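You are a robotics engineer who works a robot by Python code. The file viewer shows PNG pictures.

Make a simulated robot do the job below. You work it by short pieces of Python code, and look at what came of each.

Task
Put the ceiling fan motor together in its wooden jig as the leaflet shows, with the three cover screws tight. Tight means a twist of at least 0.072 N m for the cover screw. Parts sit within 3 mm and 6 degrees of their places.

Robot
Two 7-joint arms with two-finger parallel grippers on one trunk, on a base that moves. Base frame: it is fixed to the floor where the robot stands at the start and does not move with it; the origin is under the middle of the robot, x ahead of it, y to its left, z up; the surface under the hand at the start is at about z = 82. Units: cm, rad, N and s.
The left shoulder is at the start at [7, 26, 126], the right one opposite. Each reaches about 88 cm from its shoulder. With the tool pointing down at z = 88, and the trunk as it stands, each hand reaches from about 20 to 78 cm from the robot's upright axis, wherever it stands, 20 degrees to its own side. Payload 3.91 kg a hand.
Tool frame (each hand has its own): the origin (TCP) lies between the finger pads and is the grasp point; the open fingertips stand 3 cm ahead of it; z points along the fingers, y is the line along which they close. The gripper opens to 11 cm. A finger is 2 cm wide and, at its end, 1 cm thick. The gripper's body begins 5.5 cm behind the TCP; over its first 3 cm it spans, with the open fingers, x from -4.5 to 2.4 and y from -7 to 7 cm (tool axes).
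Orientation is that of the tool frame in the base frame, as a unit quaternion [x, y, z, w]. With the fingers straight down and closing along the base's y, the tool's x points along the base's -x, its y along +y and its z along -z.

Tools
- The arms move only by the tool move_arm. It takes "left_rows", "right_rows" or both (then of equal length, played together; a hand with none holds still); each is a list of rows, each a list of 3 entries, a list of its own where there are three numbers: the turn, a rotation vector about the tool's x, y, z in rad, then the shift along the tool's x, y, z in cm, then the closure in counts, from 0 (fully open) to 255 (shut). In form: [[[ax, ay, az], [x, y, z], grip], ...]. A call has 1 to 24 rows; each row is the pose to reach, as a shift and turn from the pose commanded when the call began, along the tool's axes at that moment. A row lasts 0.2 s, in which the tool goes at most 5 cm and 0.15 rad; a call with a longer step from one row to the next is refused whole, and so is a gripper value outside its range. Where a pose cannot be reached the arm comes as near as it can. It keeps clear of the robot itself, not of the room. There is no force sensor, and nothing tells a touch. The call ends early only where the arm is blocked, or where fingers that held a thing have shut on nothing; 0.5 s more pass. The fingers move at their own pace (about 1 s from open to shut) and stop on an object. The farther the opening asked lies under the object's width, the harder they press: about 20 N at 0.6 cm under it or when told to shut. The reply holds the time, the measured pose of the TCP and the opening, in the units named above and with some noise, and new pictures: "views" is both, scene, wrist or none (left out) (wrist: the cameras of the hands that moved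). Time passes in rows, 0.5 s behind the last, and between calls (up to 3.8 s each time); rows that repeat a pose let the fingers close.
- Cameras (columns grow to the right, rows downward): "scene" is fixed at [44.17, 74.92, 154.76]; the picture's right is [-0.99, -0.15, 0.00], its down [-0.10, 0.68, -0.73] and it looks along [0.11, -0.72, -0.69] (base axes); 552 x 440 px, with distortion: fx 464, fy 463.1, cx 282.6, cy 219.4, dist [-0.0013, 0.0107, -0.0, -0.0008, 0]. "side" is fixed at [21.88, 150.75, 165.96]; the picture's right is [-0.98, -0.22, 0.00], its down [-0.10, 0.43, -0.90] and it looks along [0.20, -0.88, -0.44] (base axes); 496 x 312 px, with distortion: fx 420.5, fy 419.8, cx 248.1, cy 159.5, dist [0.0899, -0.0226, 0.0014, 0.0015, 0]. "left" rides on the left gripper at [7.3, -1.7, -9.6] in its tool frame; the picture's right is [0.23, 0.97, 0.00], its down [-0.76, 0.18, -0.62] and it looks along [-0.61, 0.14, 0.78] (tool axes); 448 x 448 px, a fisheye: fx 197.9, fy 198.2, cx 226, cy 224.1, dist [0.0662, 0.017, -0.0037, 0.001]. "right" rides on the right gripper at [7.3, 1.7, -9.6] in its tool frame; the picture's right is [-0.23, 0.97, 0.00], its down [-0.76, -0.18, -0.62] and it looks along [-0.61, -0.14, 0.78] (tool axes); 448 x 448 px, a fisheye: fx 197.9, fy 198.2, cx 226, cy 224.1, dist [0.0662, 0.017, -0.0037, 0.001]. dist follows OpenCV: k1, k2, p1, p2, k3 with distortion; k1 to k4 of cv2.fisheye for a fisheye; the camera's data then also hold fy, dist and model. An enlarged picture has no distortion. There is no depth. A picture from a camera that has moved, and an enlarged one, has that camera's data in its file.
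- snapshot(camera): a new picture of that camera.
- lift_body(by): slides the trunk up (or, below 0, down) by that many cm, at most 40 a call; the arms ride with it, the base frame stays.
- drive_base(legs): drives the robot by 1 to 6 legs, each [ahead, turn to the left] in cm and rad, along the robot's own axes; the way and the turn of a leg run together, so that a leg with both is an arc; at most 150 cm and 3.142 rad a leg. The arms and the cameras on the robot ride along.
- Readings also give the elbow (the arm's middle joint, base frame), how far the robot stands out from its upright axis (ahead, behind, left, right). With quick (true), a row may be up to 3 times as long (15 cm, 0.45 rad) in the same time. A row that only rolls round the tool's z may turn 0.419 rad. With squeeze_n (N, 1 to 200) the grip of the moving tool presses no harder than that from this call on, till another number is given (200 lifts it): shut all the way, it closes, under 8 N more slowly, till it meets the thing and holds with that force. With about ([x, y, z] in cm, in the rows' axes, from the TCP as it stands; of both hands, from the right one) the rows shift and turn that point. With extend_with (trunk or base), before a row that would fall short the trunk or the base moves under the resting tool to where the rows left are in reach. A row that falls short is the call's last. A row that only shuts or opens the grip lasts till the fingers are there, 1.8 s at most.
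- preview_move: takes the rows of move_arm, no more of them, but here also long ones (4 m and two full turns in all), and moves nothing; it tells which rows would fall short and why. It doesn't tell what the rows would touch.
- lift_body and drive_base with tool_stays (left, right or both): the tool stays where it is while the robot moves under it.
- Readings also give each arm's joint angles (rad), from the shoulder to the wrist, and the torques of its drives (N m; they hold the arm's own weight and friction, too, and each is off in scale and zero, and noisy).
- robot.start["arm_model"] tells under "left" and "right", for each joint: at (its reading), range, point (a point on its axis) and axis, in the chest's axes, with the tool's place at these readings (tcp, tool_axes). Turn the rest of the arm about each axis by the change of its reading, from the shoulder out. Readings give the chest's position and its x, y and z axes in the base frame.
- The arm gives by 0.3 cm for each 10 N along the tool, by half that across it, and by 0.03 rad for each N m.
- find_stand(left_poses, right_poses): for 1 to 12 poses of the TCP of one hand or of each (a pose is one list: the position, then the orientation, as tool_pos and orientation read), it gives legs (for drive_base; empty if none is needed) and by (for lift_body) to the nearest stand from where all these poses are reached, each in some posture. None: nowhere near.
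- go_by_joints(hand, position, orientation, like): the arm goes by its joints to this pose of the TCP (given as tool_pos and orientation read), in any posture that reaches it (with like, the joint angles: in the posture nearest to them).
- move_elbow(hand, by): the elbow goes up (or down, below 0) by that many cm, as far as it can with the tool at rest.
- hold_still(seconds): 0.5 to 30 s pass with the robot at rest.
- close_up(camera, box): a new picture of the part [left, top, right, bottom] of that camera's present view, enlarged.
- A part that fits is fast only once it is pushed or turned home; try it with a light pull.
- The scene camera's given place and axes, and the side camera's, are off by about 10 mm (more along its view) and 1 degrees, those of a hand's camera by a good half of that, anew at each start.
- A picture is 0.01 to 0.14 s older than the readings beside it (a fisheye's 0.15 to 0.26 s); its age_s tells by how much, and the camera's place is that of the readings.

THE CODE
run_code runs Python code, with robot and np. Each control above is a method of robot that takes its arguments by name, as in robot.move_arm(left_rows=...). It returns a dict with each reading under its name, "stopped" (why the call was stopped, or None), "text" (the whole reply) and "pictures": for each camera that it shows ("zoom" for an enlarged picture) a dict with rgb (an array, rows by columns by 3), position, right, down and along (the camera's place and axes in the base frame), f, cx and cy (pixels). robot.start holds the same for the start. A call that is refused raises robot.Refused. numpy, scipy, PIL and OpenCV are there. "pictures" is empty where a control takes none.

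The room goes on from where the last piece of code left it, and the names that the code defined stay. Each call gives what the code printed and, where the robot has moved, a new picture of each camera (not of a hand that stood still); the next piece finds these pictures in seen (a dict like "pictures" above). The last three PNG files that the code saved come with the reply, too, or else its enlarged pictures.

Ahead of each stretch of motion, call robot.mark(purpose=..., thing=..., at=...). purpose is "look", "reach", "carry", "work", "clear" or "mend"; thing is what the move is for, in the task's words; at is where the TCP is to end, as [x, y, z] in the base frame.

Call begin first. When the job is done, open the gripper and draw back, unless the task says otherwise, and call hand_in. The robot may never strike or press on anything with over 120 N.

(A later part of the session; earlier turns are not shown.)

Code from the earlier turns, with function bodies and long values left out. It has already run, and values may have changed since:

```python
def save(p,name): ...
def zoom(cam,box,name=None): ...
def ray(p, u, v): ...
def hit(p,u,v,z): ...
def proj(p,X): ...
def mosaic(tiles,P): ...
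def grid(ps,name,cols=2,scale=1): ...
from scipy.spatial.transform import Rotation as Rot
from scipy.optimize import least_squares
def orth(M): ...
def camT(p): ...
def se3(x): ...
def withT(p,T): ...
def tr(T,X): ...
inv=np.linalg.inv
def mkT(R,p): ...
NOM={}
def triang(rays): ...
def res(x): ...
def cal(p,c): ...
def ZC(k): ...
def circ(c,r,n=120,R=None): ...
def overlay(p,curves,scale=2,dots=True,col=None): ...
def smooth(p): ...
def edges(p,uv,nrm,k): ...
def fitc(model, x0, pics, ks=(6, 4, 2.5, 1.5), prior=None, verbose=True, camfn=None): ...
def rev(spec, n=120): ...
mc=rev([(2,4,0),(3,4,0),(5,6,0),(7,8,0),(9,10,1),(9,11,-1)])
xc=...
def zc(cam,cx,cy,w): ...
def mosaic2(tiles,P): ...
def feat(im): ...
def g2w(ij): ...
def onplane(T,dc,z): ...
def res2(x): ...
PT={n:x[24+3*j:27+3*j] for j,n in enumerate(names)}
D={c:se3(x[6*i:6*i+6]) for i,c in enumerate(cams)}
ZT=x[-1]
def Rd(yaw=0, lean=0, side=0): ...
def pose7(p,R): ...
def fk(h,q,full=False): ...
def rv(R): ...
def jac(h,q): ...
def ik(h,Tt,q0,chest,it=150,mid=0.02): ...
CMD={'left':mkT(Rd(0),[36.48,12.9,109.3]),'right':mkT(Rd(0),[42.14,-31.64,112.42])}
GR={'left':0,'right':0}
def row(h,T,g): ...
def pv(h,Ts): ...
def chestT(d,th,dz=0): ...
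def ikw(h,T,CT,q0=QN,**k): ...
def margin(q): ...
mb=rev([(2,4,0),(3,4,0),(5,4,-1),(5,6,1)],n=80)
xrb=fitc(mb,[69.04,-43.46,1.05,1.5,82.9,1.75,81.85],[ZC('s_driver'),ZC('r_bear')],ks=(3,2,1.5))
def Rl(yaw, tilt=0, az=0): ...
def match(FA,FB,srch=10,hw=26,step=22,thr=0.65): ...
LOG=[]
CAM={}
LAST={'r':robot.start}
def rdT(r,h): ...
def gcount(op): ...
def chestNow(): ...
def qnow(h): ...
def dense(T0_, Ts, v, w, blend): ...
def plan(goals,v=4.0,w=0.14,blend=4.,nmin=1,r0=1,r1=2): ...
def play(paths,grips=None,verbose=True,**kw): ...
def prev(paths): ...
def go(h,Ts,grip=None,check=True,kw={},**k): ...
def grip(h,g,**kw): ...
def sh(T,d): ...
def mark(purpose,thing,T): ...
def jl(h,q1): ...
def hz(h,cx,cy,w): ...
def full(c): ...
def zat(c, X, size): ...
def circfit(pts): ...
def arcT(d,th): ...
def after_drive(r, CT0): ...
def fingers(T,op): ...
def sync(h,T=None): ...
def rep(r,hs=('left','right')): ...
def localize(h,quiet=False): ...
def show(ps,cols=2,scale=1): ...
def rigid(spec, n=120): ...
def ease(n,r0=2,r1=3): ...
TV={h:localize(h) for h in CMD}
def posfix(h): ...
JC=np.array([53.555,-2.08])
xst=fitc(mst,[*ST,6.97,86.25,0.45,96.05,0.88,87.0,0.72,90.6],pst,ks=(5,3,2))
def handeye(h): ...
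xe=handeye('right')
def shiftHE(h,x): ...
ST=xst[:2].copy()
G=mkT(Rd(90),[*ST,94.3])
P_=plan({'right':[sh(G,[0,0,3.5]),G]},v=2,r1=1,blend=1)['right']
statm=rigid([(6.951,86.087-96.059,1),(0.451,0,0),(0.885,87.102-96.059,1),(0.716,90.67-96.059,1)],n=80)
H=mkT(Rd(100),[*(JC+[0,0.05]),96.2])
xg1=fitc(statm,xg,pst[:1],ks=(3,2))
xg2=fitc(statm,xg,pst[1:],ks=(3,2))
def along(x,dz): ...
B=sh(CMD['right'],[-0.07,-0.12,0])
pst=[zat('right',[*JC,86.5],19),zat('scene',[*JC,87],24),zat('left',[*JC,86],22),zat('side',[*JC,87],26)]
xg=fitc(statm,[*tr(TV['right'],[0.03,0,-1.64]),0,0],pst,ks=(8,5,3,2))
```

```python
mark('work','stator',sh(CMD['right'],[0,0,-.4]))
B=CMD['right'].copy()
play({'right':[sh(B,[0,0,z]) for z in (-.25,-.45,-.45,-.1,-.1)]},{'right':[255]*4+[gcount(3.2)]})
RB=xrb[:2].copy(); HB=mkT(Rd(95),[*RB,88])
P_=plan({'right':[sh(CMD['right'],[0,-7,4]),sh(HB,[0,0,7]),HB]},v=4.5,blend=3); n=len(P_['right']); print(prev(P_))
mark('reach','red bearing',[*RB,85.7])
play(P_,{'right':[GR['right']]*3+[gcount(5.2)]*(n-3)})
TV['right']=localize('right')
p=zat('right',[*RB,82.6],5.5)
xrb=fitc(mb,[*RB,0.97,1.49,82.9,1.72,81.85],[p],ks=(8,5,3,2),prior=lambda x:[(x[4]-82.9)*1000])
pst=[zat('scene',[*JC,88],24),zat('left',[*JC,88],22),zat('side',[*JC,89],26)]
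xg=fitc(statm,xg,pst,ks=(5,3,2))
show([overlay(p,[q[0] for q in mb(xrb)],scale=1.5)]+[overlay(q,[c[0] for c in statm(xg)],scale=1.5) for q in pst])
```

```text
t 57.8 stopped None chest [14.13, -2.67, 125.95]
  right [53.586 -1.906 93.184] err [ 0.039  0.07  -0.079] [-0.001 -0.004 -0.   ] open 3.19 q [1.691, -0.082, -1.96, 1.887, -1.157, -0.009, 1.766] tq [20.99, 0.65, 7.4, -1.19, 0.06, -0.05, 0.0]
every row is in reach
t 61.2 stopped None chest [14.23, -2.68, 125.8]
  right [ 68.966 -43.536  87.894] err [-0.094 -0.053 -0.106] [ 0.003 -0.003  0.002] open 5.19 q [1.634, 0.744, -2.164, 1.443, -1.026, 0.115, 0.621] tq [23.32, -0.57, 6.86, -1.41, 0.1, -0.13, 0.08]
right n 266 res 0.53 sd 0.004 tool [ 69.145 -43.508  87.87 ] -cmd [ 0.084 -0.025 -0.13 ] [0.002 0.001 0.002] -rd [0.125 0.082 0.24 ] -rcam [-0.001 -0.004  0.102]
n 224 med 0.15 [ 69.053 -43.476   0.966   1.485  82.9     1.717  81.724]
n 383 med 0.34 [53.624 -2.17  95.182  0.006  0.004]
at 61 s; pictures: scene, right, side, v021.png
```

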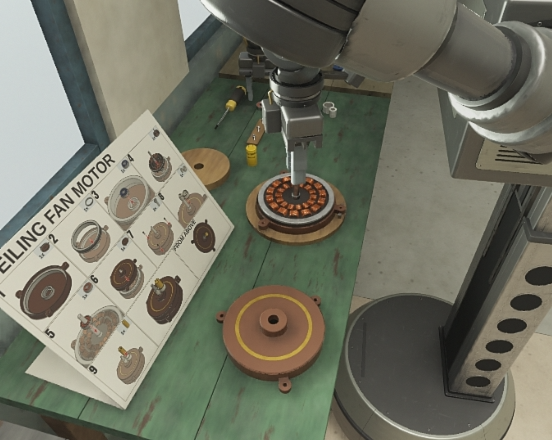

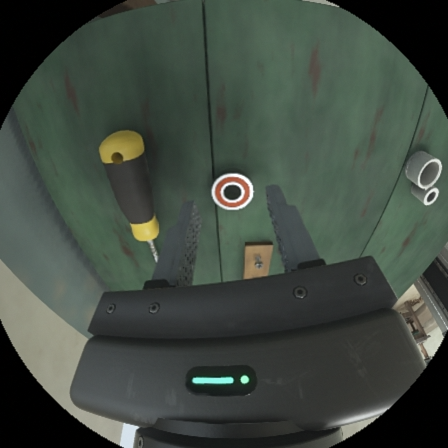

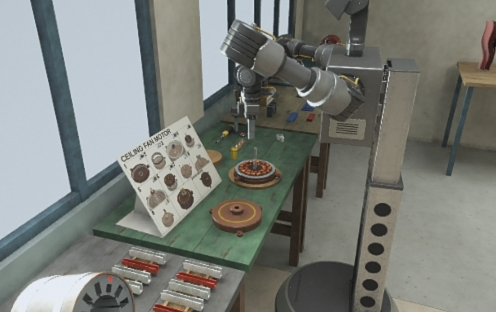

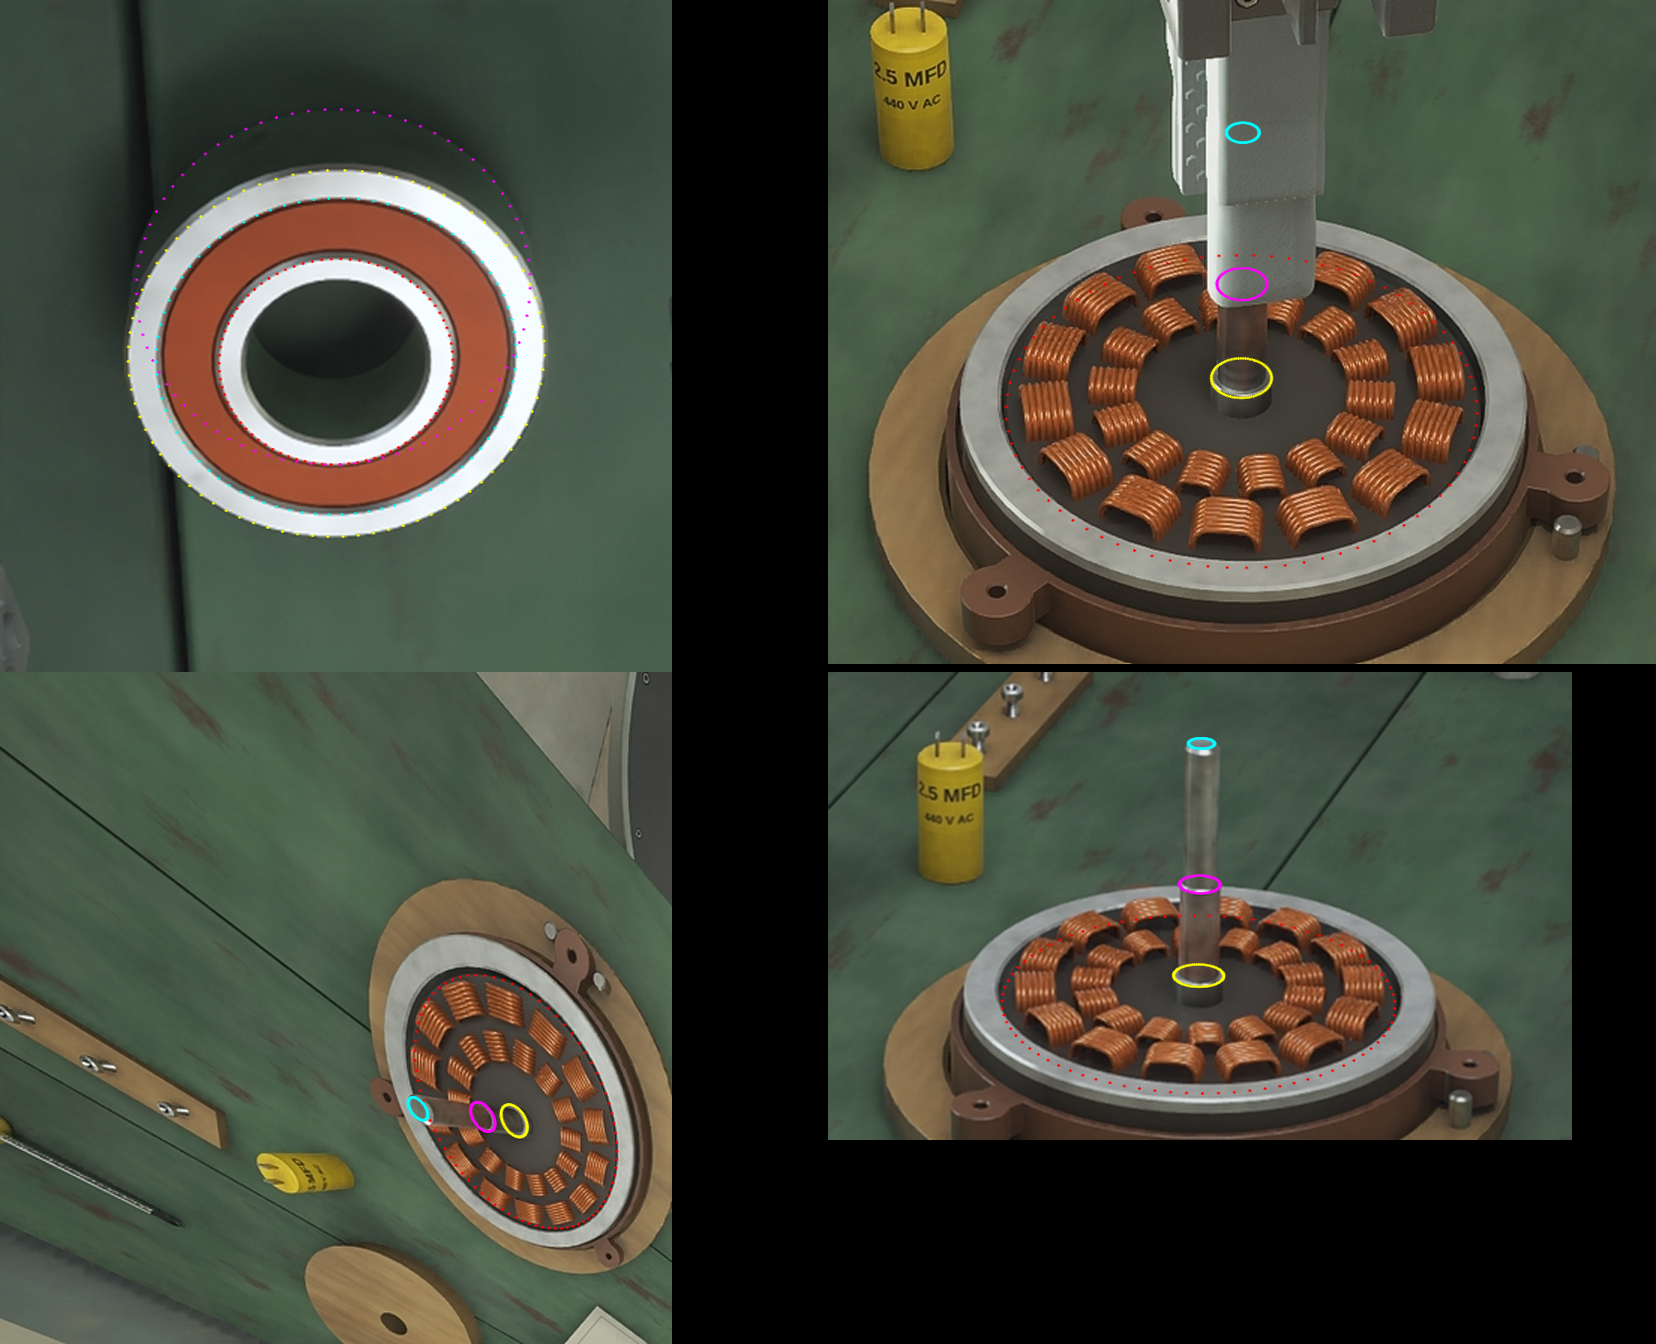

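```python
K={}
K['drv1']=zat('right',[77.7,-46,83.4],13); K['drv2']=zat('right',[79,-36,82.6],14); K['clip1']=zat('right',[49.3,-43.3,83],7)
posfix('right'); RB=xrb[:2].copy()
G=mkT(Rd(95),[*RB,85.62])
P_=plan({'right':[G]},v=1.2,r1=1)['right']
play({'right':P_+[G]},{'right':[GR['right']]*len(P_)+[255]})
TV['right']=localize('right')
redm=rigid([(0.966,0,0),(1.485,0,0),(1.717,0,0)],n=80)
p=zat('right',[*RB,82.6],5.5); xq=fitc(redm,[*RB,82.9,0,0],[p],ks=(12,8,5,3,2)); inh=tr(inv(TV['right']),xq[:3]); print(inh)
assert 3.2<LAST['r']['right_opening']<3.6 and abs(inh[0])<.2
mark('carry','red bearing',[*JC,90.1])
H=mkT(Rd(100),[53.58,-2.15,99.8])
go('right',[sh(G,[0,0,9]),sh(H,[0,-3,3.5]),H],v=4,blend=4,r0=2,r1=3)
TV['right']=localize('right')
p=zat('right',tr(TV['right'],[0,0,3.5]),6); xq=fitc(redm,[*tr(TV['right'],inh),0,0],[p],ks=(8,5,3,2)); print(tr(inv(TV['right']),xq[:3]))
pst=[zat('right',[*JC,88],18),zat('left',[*JC,92],16),zat('side',[*JC,92],22)]
xg=fitc(statm,xg,pst,ks=(4,3,2))
show([overlay(q,[c[0] for c in statm(xg)+redm(xq)],scale=1.8) for q in [p]+pst])
```

```text
t 63.0 stopped None chest [14.22, -2.66, 125.8]
  right [ 69.09  -43.441  85.774] err [0.037 0.035 0.154] [ 0.004 -0.001  0.002] open 3.4 q [1.585, 0.731, -2.162, 1.408, -0.993, 0.101, 0.611] tq [23.19, -1.17, 6.44, -1.97, 0.08, -0.05, 0.03]
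right n 221 res 0.54 sd 0.005 tool [ 69.004 -43.442  85.609] -cmd [-0.049  0.034 -0.011] [ 0.004 -0.     0.001] -rd [-0.056  0.028 -0.031] -rcam [ 0.    -0.089 -0.008]
n 240 med 0.21 [ 69.011 -43.474  82.88    0.001  -0.004]
[ 0.042 -0.003  2.729]
t 66.9 stopped None chest [14.2, -2.57, 125.59]
  right [53.6   -2.091 99.864] err [0.02  0.059 0.064] [ 0.005 -0.004 -0.   ] open 3.4 q [1.847, -0.052, -1.88, 1.965, -1.166, 0.129, 1.824] tq [20.39, 2.16, 7.59, -1.44, 0.08, -0.06, 0.06]
right n 208 res 0.48 sd 0.009 tool [53.512 -2.203 99.829] -cmd [-0.068 -0.053  0.029] [ 0.003 -0.001 -0.002] -rd [-0.058 -0.083  0.099] -rcam [ 0.164 -0.125  0.036]
n 228 med 0.21 [53.521 -2.238 97.117  0.002 -0.004]
[0.043 0.001 2.712]
n 420 med 0.59 [53.598 -2.251 95.21   0.022  0.002]
at 67 s; pictures: scene, right, side, v022.png
```

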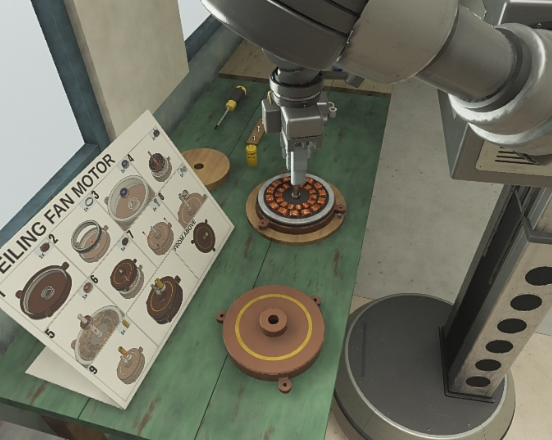

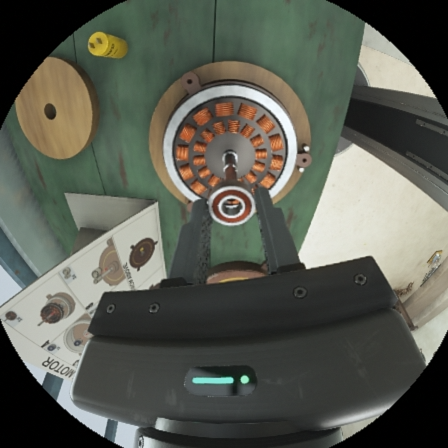

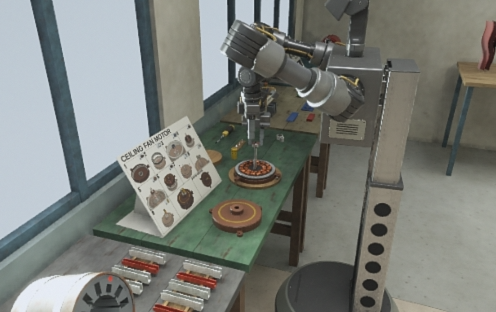

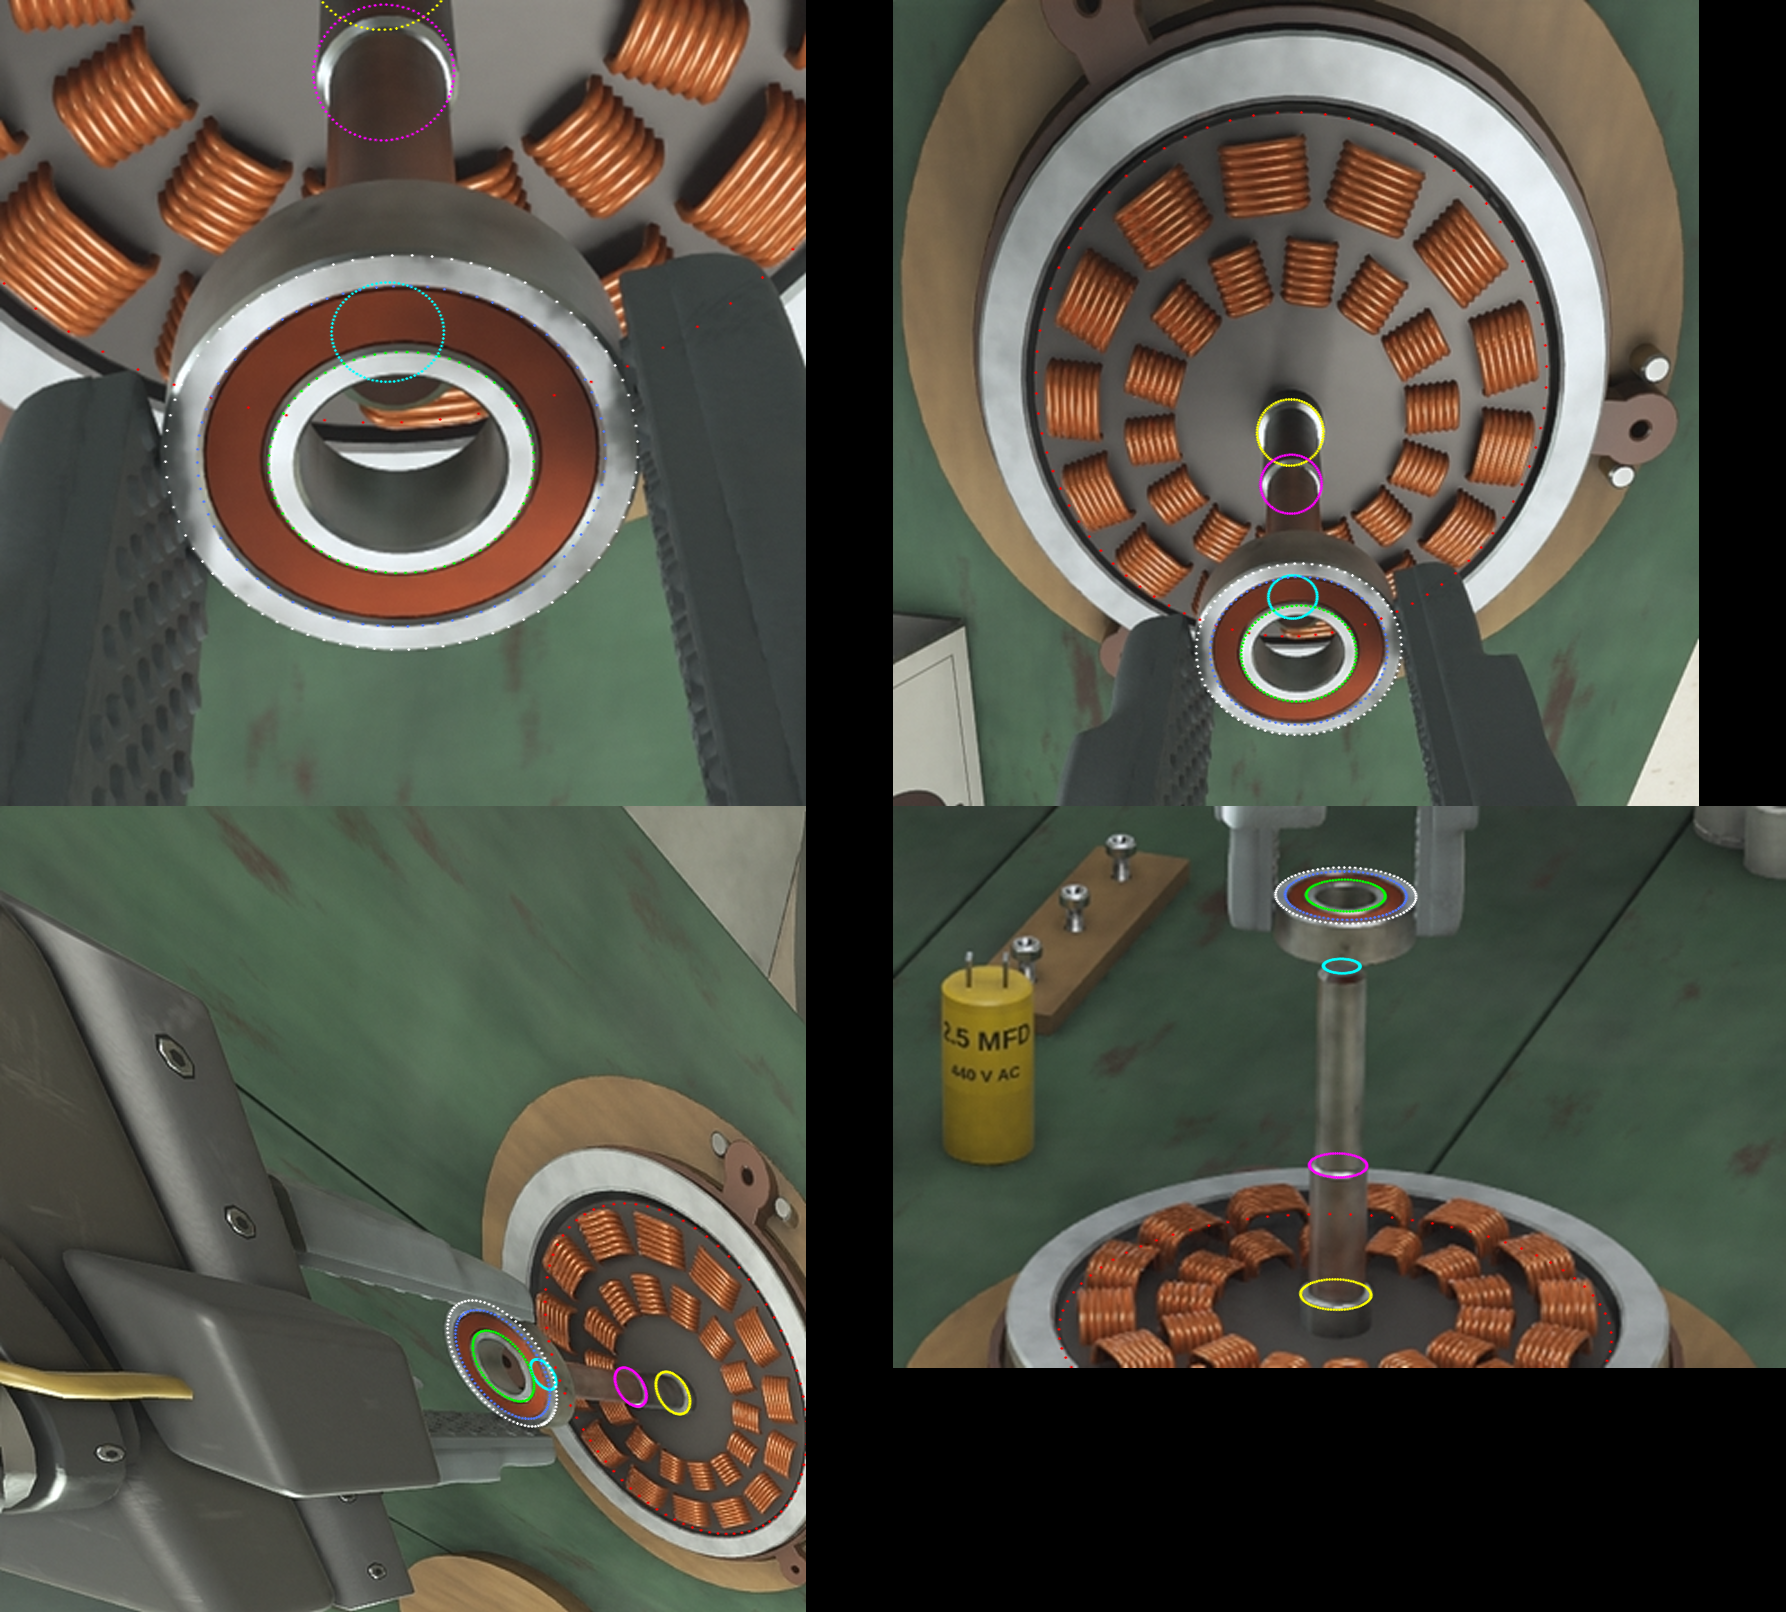

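```python
posfix('right'); B=CMD['right'].copy(); z0=B[2,3]
p1=plan({'right':[sh(B,[.06,.11,-.5]),sh(B,[.06,.11,-1.6])]},v=0.6,blend=.2,r1=0)['right'][:-1]
zs=[97.2,96.1,95.0,94.2,93.7,93.2,92.4,91.5,90.7,90.2,89.9,89.8,89.8]
play({'right':p1+[sh(B,[.05,.13,z-z0]) for z in zs]})
TV['right']=localize('right')
ps=[zat('right',tr(TV['right'],[0,0,3]),7),zat('scene',[*JC,87],10),zat('side',[*JC,91],22)]
xq=fitc(redm,[*tr(TV['right'],inh),0,0],ps,ks=(8,5,3,2)); print(tr(inv(TV['right']),xq[:3]))
show(ps,scale=1.8)
```

```text
t 70.5 stopped None chest [14.15, -2.56, 125.63]
  right [53.452 -2.014 90.173] err [-0.11   0.059  0.373] [ 0.005 -0.004 -0.   ] open 3.4 q [1.655, -0.096, -2.028, 1.852, -1.096, -0.049, 1.74] tq [18.67, 0.66, 4.71, -0.5, -0.36, -0.05, 0.09]
right n 134 res 0.53 sd 0.007 tool [53.571 -2.02  90.161] -cmd [0.009 0.053 0.361] [ 0.004 -0.    -0.002] -rd [ 0.081 -0.03   0.151] -rcam [-0.001 -0.069 -0.025]
n 511 med 0.63 [53.584 -2.118 87.408 -0.026 -0.003]
[0.109 0.006 2.753]
at 71 s; pictures: scene, right, side, v023.png
```

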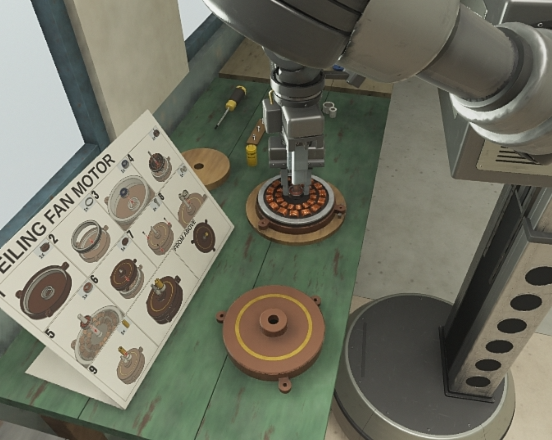

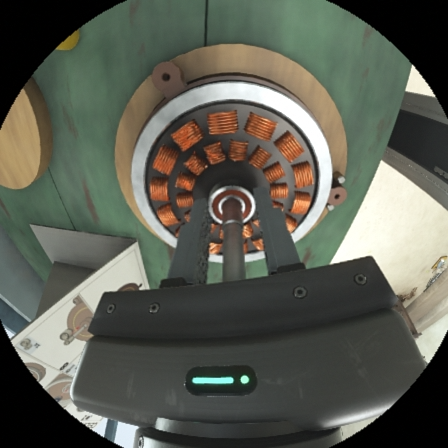

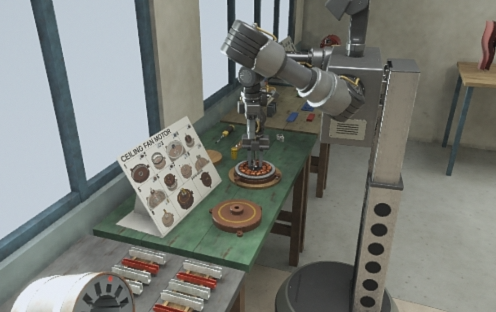

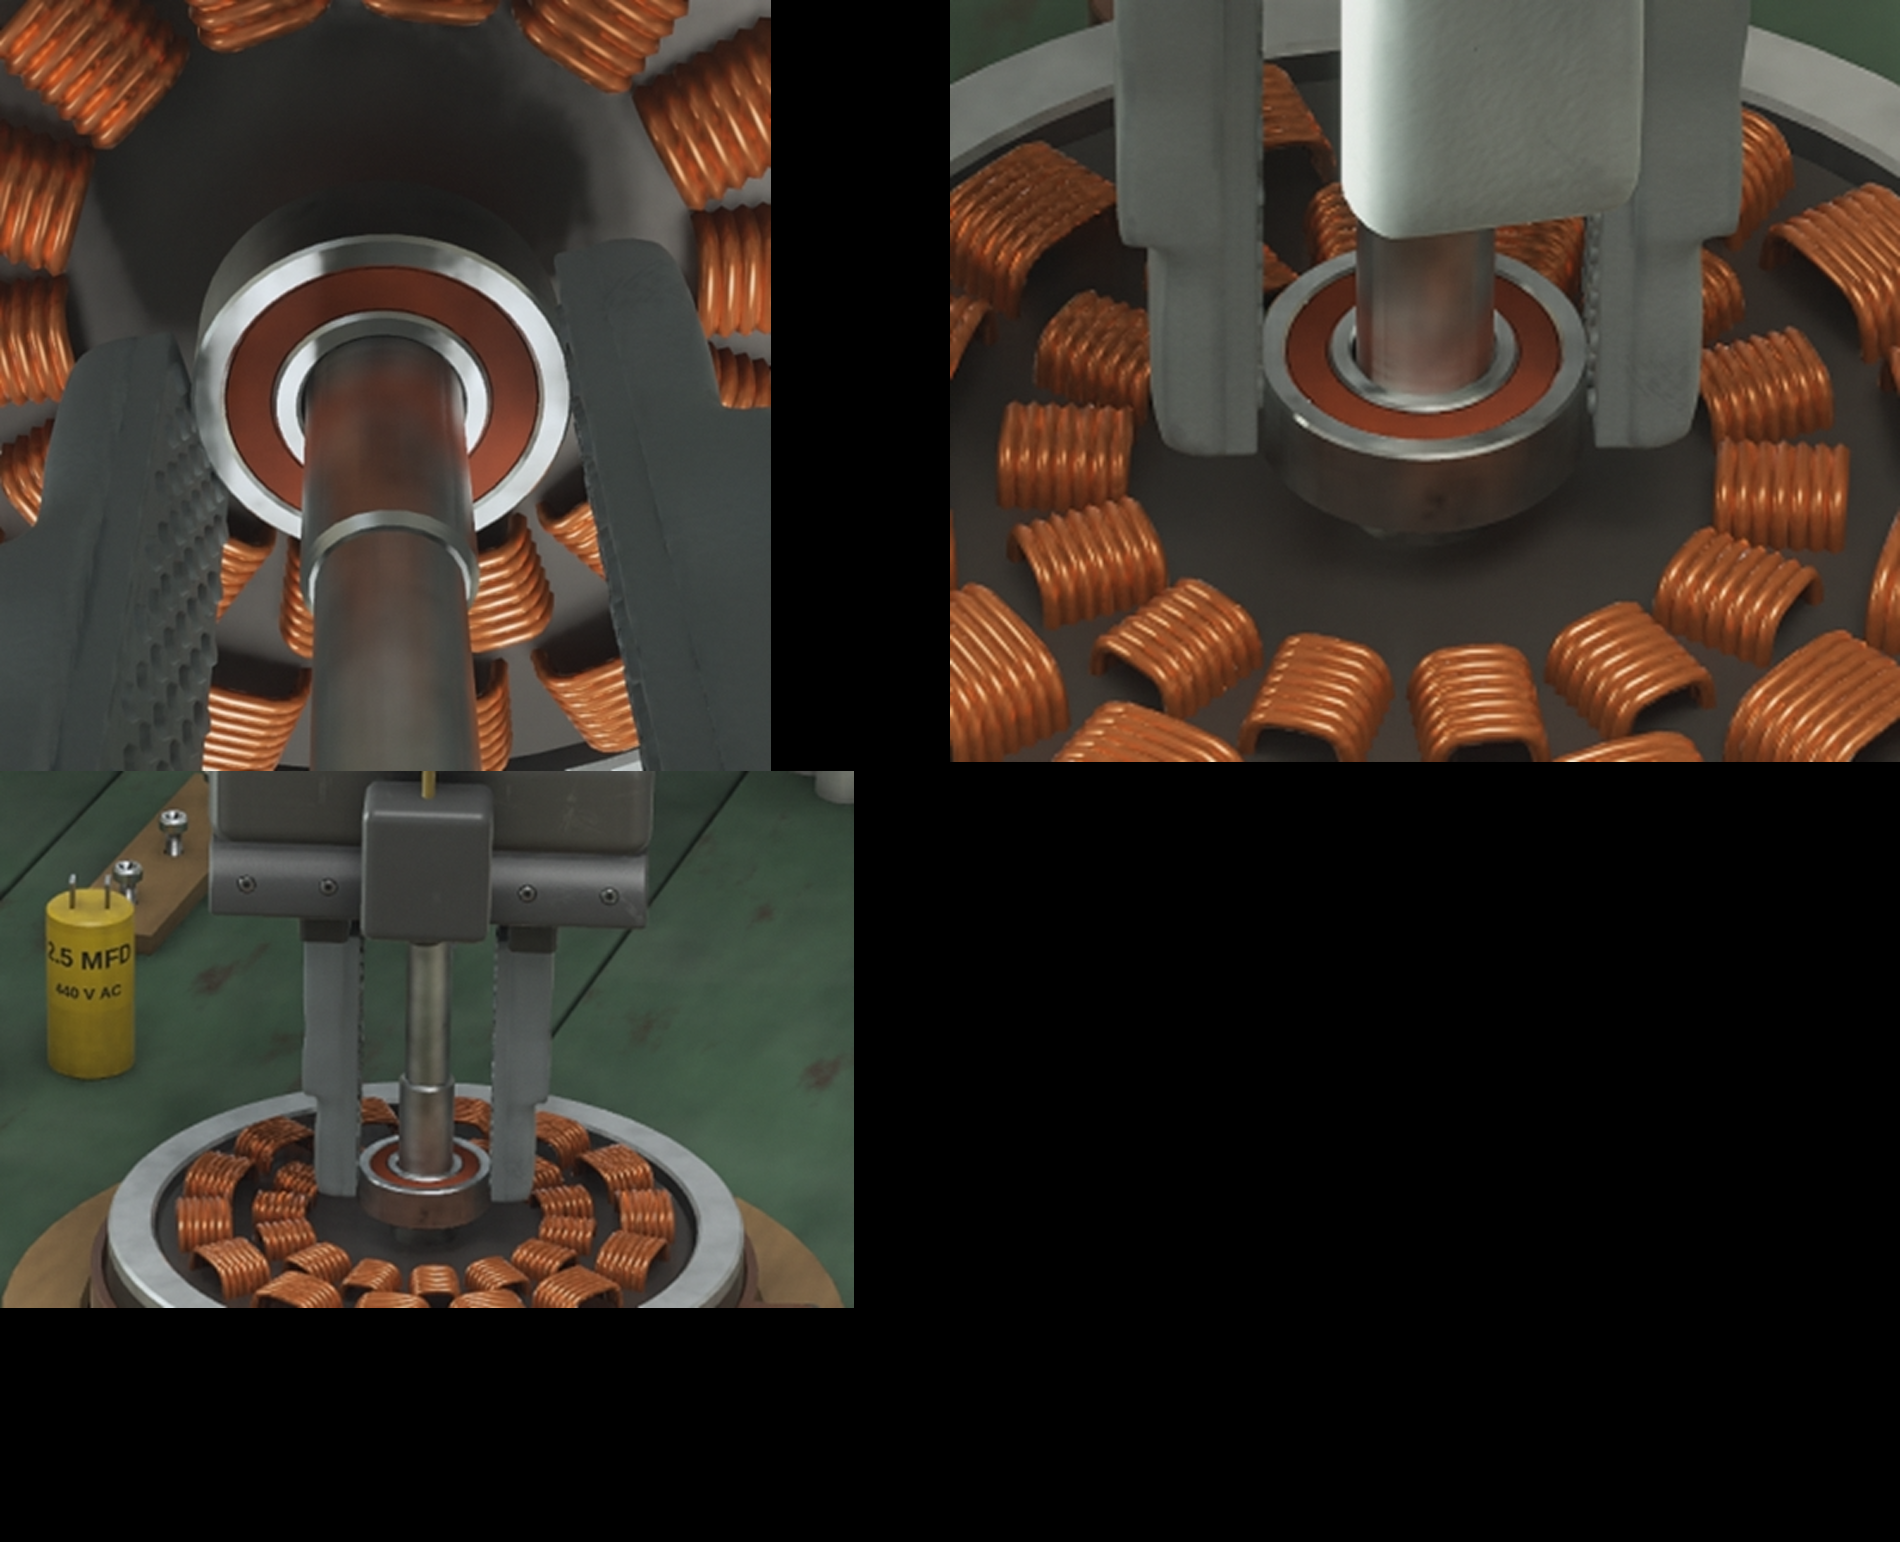

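```python
mark('clear','red bearing',sh(CMD['right'],[0,-7,6]))
B=sh(CMD['right'],[0,0,.3]); play({'right':[B,B]},{'right':[255,gcount(4.6)]},verbose=False)
SC=[PT[k].copy() for k in ('sc0','sc1','sc2')]; CV=PT['hub'][:2].copy()
HS=mkT(Rd(105),[*SC[0][:2],88.6]); HC=mkT(Rd(42),[*CV,91.0])
P_=plan({'right':[sh(CMD['right'],[0,-1,4]),sh(CMD['right'],[1.5,-8,6]),sh(HS,[0,0,6]),HS],'left':[sh(HC,[0,0,7]),HC]},v=4.2,blend=3); n=len(P_['right']); t=prev(P_); print(t,n); assert t.startswith('every')
mark('reach','top cover',[*CV,88.1])
play(P_,{'right':[GR['right']]*5+[gcount(2.4)]*(n-5),'left':gcount(6.8)})
TV={h:localize(h) for h in CMD}
ps=[zat('scene',[*JC,87],10),zat('side',[*JC,91],22),zat('right',[*JC,90],14)]
xq=fitc(redm,xq,ps[:2],ks=(5,3,2),prior=lambda x:[(x[1]-JC[1])*300])
pst=[zat('scene',[*JC,90],20),zat('side',[*JC,91],22)]
pc=[zat('left',[*CV,84.5],22),zat('scene',[*CV,84.5],28),zat('side',[*CV,84.5],28)]
xc=fitc(mc,np.r_[CV,xc[2:]]+[0,0,0,0,.06,0,.06,0,.06,0,.06,.06],pc,ks=(6,4,2.5,1.5))
K['scr0']=zat('right',SC[0]-[0,0,.5],3)
show([overlay(q,[c[0] for c in mc(xc)],scale=1.3) for q in pc[:2]]+[overlay(pst[0],[c[0] for c in statm(xg)],scale=1.3),K['scr0'],zat('scene',SC[0],5),zat('side',SC[0],5)],cols=3)
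```

```text
every row is in reach 12
t 74.5 stopped None chest [14.2, -2.6, 125.61]
  right [ 68.042 -26.734  88.593] err [-0.014 -0.086 -0.007] [ 0.006 -0.005  0.002] open 2.39 q [1.682, 0.442, -2.201, 1.627, -0.976, 0.068, 0.906] tq [25.08, -0.55, 7.25, -1.32, 0.01, -0.07, 0.07]
  left [52.9  30.16 90.97] err [-0.083 -0.11  -0.03 ] [-0.003  0.001  0.003] open 6.82 q [1.716, 0.876, -2.152, 2.234, -1.133, -0.206, -2.686] tq [16.59, 0.12, 6.12, 3.34, -0.01, 0.0, 0.13]
left n 145 res 0.41 sd 0.007 tool [52.935 30.076 90.885] -cmd [-0.048 -0.193 -0.115] [-0.002  0.     0.003] -rd [ 0.035 -0.084 -0.085] -rcam [ 0.109 -0.069 -0.094]
right n 242 res 0.47 sd 0.005 tool [ 68.049 -26.609  88.503] -cmd [-0.007  0.039 -0.097] [ 0.006 -0.003  0.001] -rd [-0.031  0.101  0.073] -rcam [ 0.105 -0.054  0.021]
n 242 med 0.44 [53.592 -2.08  87.375 -0.018 -0.007]
n 1194 med 0.24 [53.002 30.251  5.984  6.591 84.613  2.359 86.301  0.944 86.358  8.766 81.802 84.485]
at 75 s; pictures: scene, right, left, side, v024.png
```

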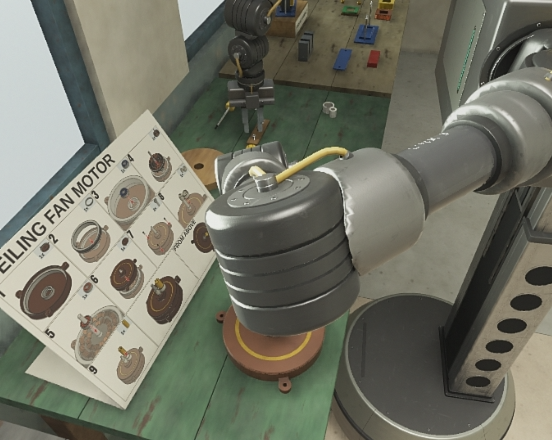

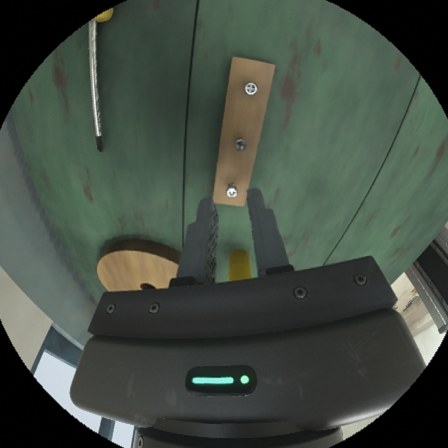

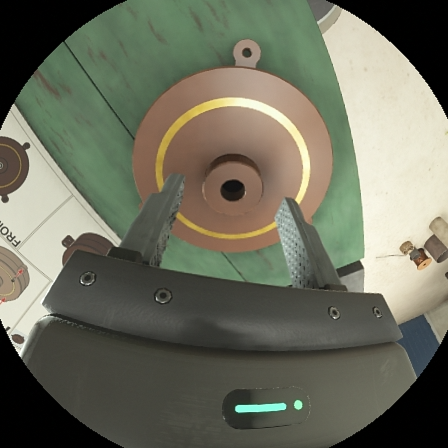

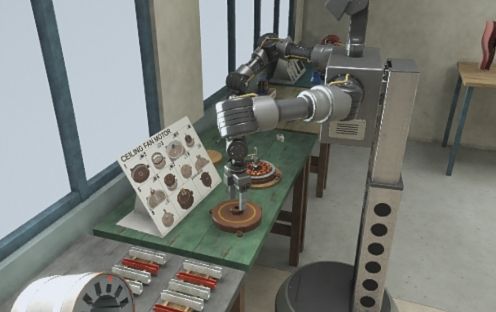

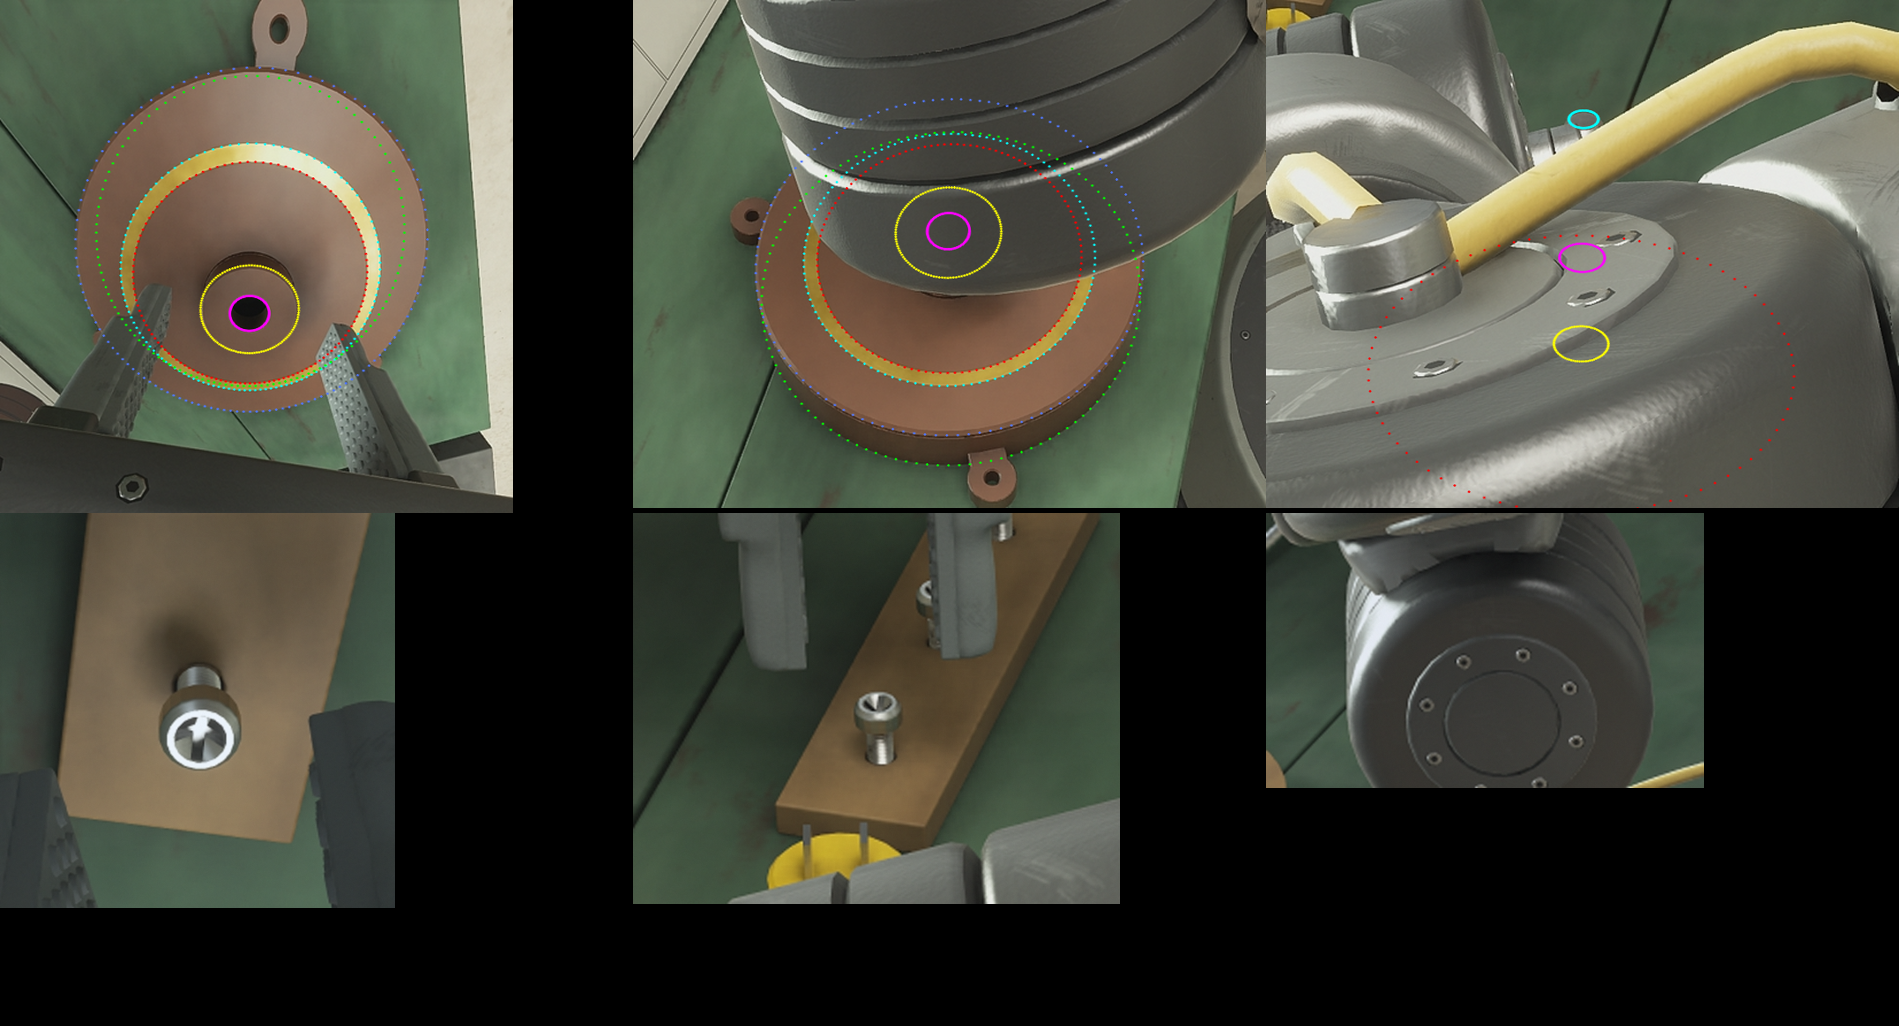

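```python
CV=xc[:2].copy(); posfix('left')
G=mkT(Rd(42),[*CV,88.2])
P_=plan({'left':[G]},v=1.3,r1=1)['left']
play({'left':P_+[G]},{'left':[GR['left']]*len(P_)+[255]})
TV['left']=localize('left')
def covT(x): return mkT(Rot.from_rotvec([x[3],x[4],0]).as_matrix()@Rot.from_euler('z',x[5]).as_matrix(),x[:3])
def covx(T):
    z=T[:3,2]; w=np.cross([0,0,1],z); Rz=Rot.from_rotvec(w).as_matrix().T@T[:3,:3]; return np.r_[T[:3,3],w[:2],np.arctan2(Rz[1,0],Rz[0,0])]
def coverm(x,ear=(1.09,0.93)):
    T=covT(x); out=[]
    for r,dz,s in [(5.984,2.79,0),(6.591,2.79,0),(2.359,4.475,0),(0.944,4.53,0),(8.766,2.66,-1)]:
        out.append((tr(T,circ([0,0,dz],r)),tr(T,[0,0,dz]),s))
    for k in range(3):
        a=k*2*np.pi/3; c=np.array([9.98*np.cos(a),9.98*np.sin(a),ear[1]]); aa=a+np.linspace(-2,2,40)
        out.append((tr(T,c+ear[0]*np.stack([np.cos(aa),np.sin(aa),0*aa],1)),tr(T,c),0))
    return out
pc=[zat('left',[*CV,84.5],20),zat('left',PT['c0'],4),zat('scene',[*CV,84.5],28)]
xv=fitc(coverm,[*CV,ZT,0,0,np.radians(-130.2)],pc,ks=(8,5,3,2)); INC=inv(TV['left'])@covT(xv); print(np.degrees(xv[5]),INC[:3,3])
assert 4.4<LAST['r']['left_opening']<4.9 and abs(INC[0,3])<.25
mark('carry','top cover',[*JC,91])
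H=mkT(Rd(42+(-66.05-np.degrees(xv[5]))),[53.58,-2.1,102.6])
go('left',[sh(G,[0,-2,9]),sh(H,[0,16,1.5]),sh(H,[0,0,1.2]),sh(H,[0,0,-0.8])],v=3.2,blend=3,r0=3,r1=3)
TV['left']=localize('left'); Tc=TV['left']@INC
pc=[zat('left',tr(Tc,[0,0,2.8]),20),zat('left',tr(Tc,[10,0,1]),4),zat('scene',[*JC,92],30),zat('side',[*JC,92],34)]
xv=fitc(coverm,covx(Tc),pc,ks=(8,5,3,2)); print(np.degrees(xv[5]),(inv(TV['left'])@covT(xv))[:3,3])
show([overlay(q,[c[0] for c in coverm(xv)],scale=1.6) for q in pc])
```

```text
t 76.7 stopped None chest [14.11, -2.58, 125.47]
  left [52.942 29.987 88.165] err [-0.06  -0.264 -0.035] [-0.003  0.001  0.003] open 4.67 q [1.665, 0.862, -2.185, 2.185, -1.077, -0.251, -2.731] tq [16.46, 0.36, 5.93, 3.19, 0.0, -0.03, 0.12]
left n 118 res 0.41 sd 0.007 tool [53.001 30.216 88.243] -cmd [-0.001 -0.035  0.043] [-0.002 -0.001  0.003] -rd [ 0.011  0.036 -0.037] -rcam [0.068 0.015 0.113]
n 797 med 0.25 [53.013 30.228 81.851 -0.     0.002 -2.276]
-130.4195698564699 [-0.023  0.013  6.392]
t 81.3 stopped None chest [14.11, -2.65, 125.73]
  left [ 53.692  -2.343 101.765] err [ 0.112 -0.243 -0.035] [0.001 0.002 0.002] open 4.67 q [1.911, -0.016, -1.88, 2.007, -1.147, 0.18, -0.84] tq [20.35, 4.38, 7.54, 0.01, -0.14, -0.08, 0.07]
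left n 82 res 0.42 sd 0.030 tool [ 53.655  -2.107 101.727] -cmd [ 0.075 -0.007 -0.073] [0.003 0.002 0.003] -rd [-0.085  0.043 -0.153] -rcam [ 0.059  0.03  -0.05 ]
n 1689 med 0.28 [53.632 -2.086 95.353  0.002  0.    -1.142]
-65.41257069696583 [-0.003  0.011  6.374]
at 81 s; pictures: scene, left, side, v025.png
```

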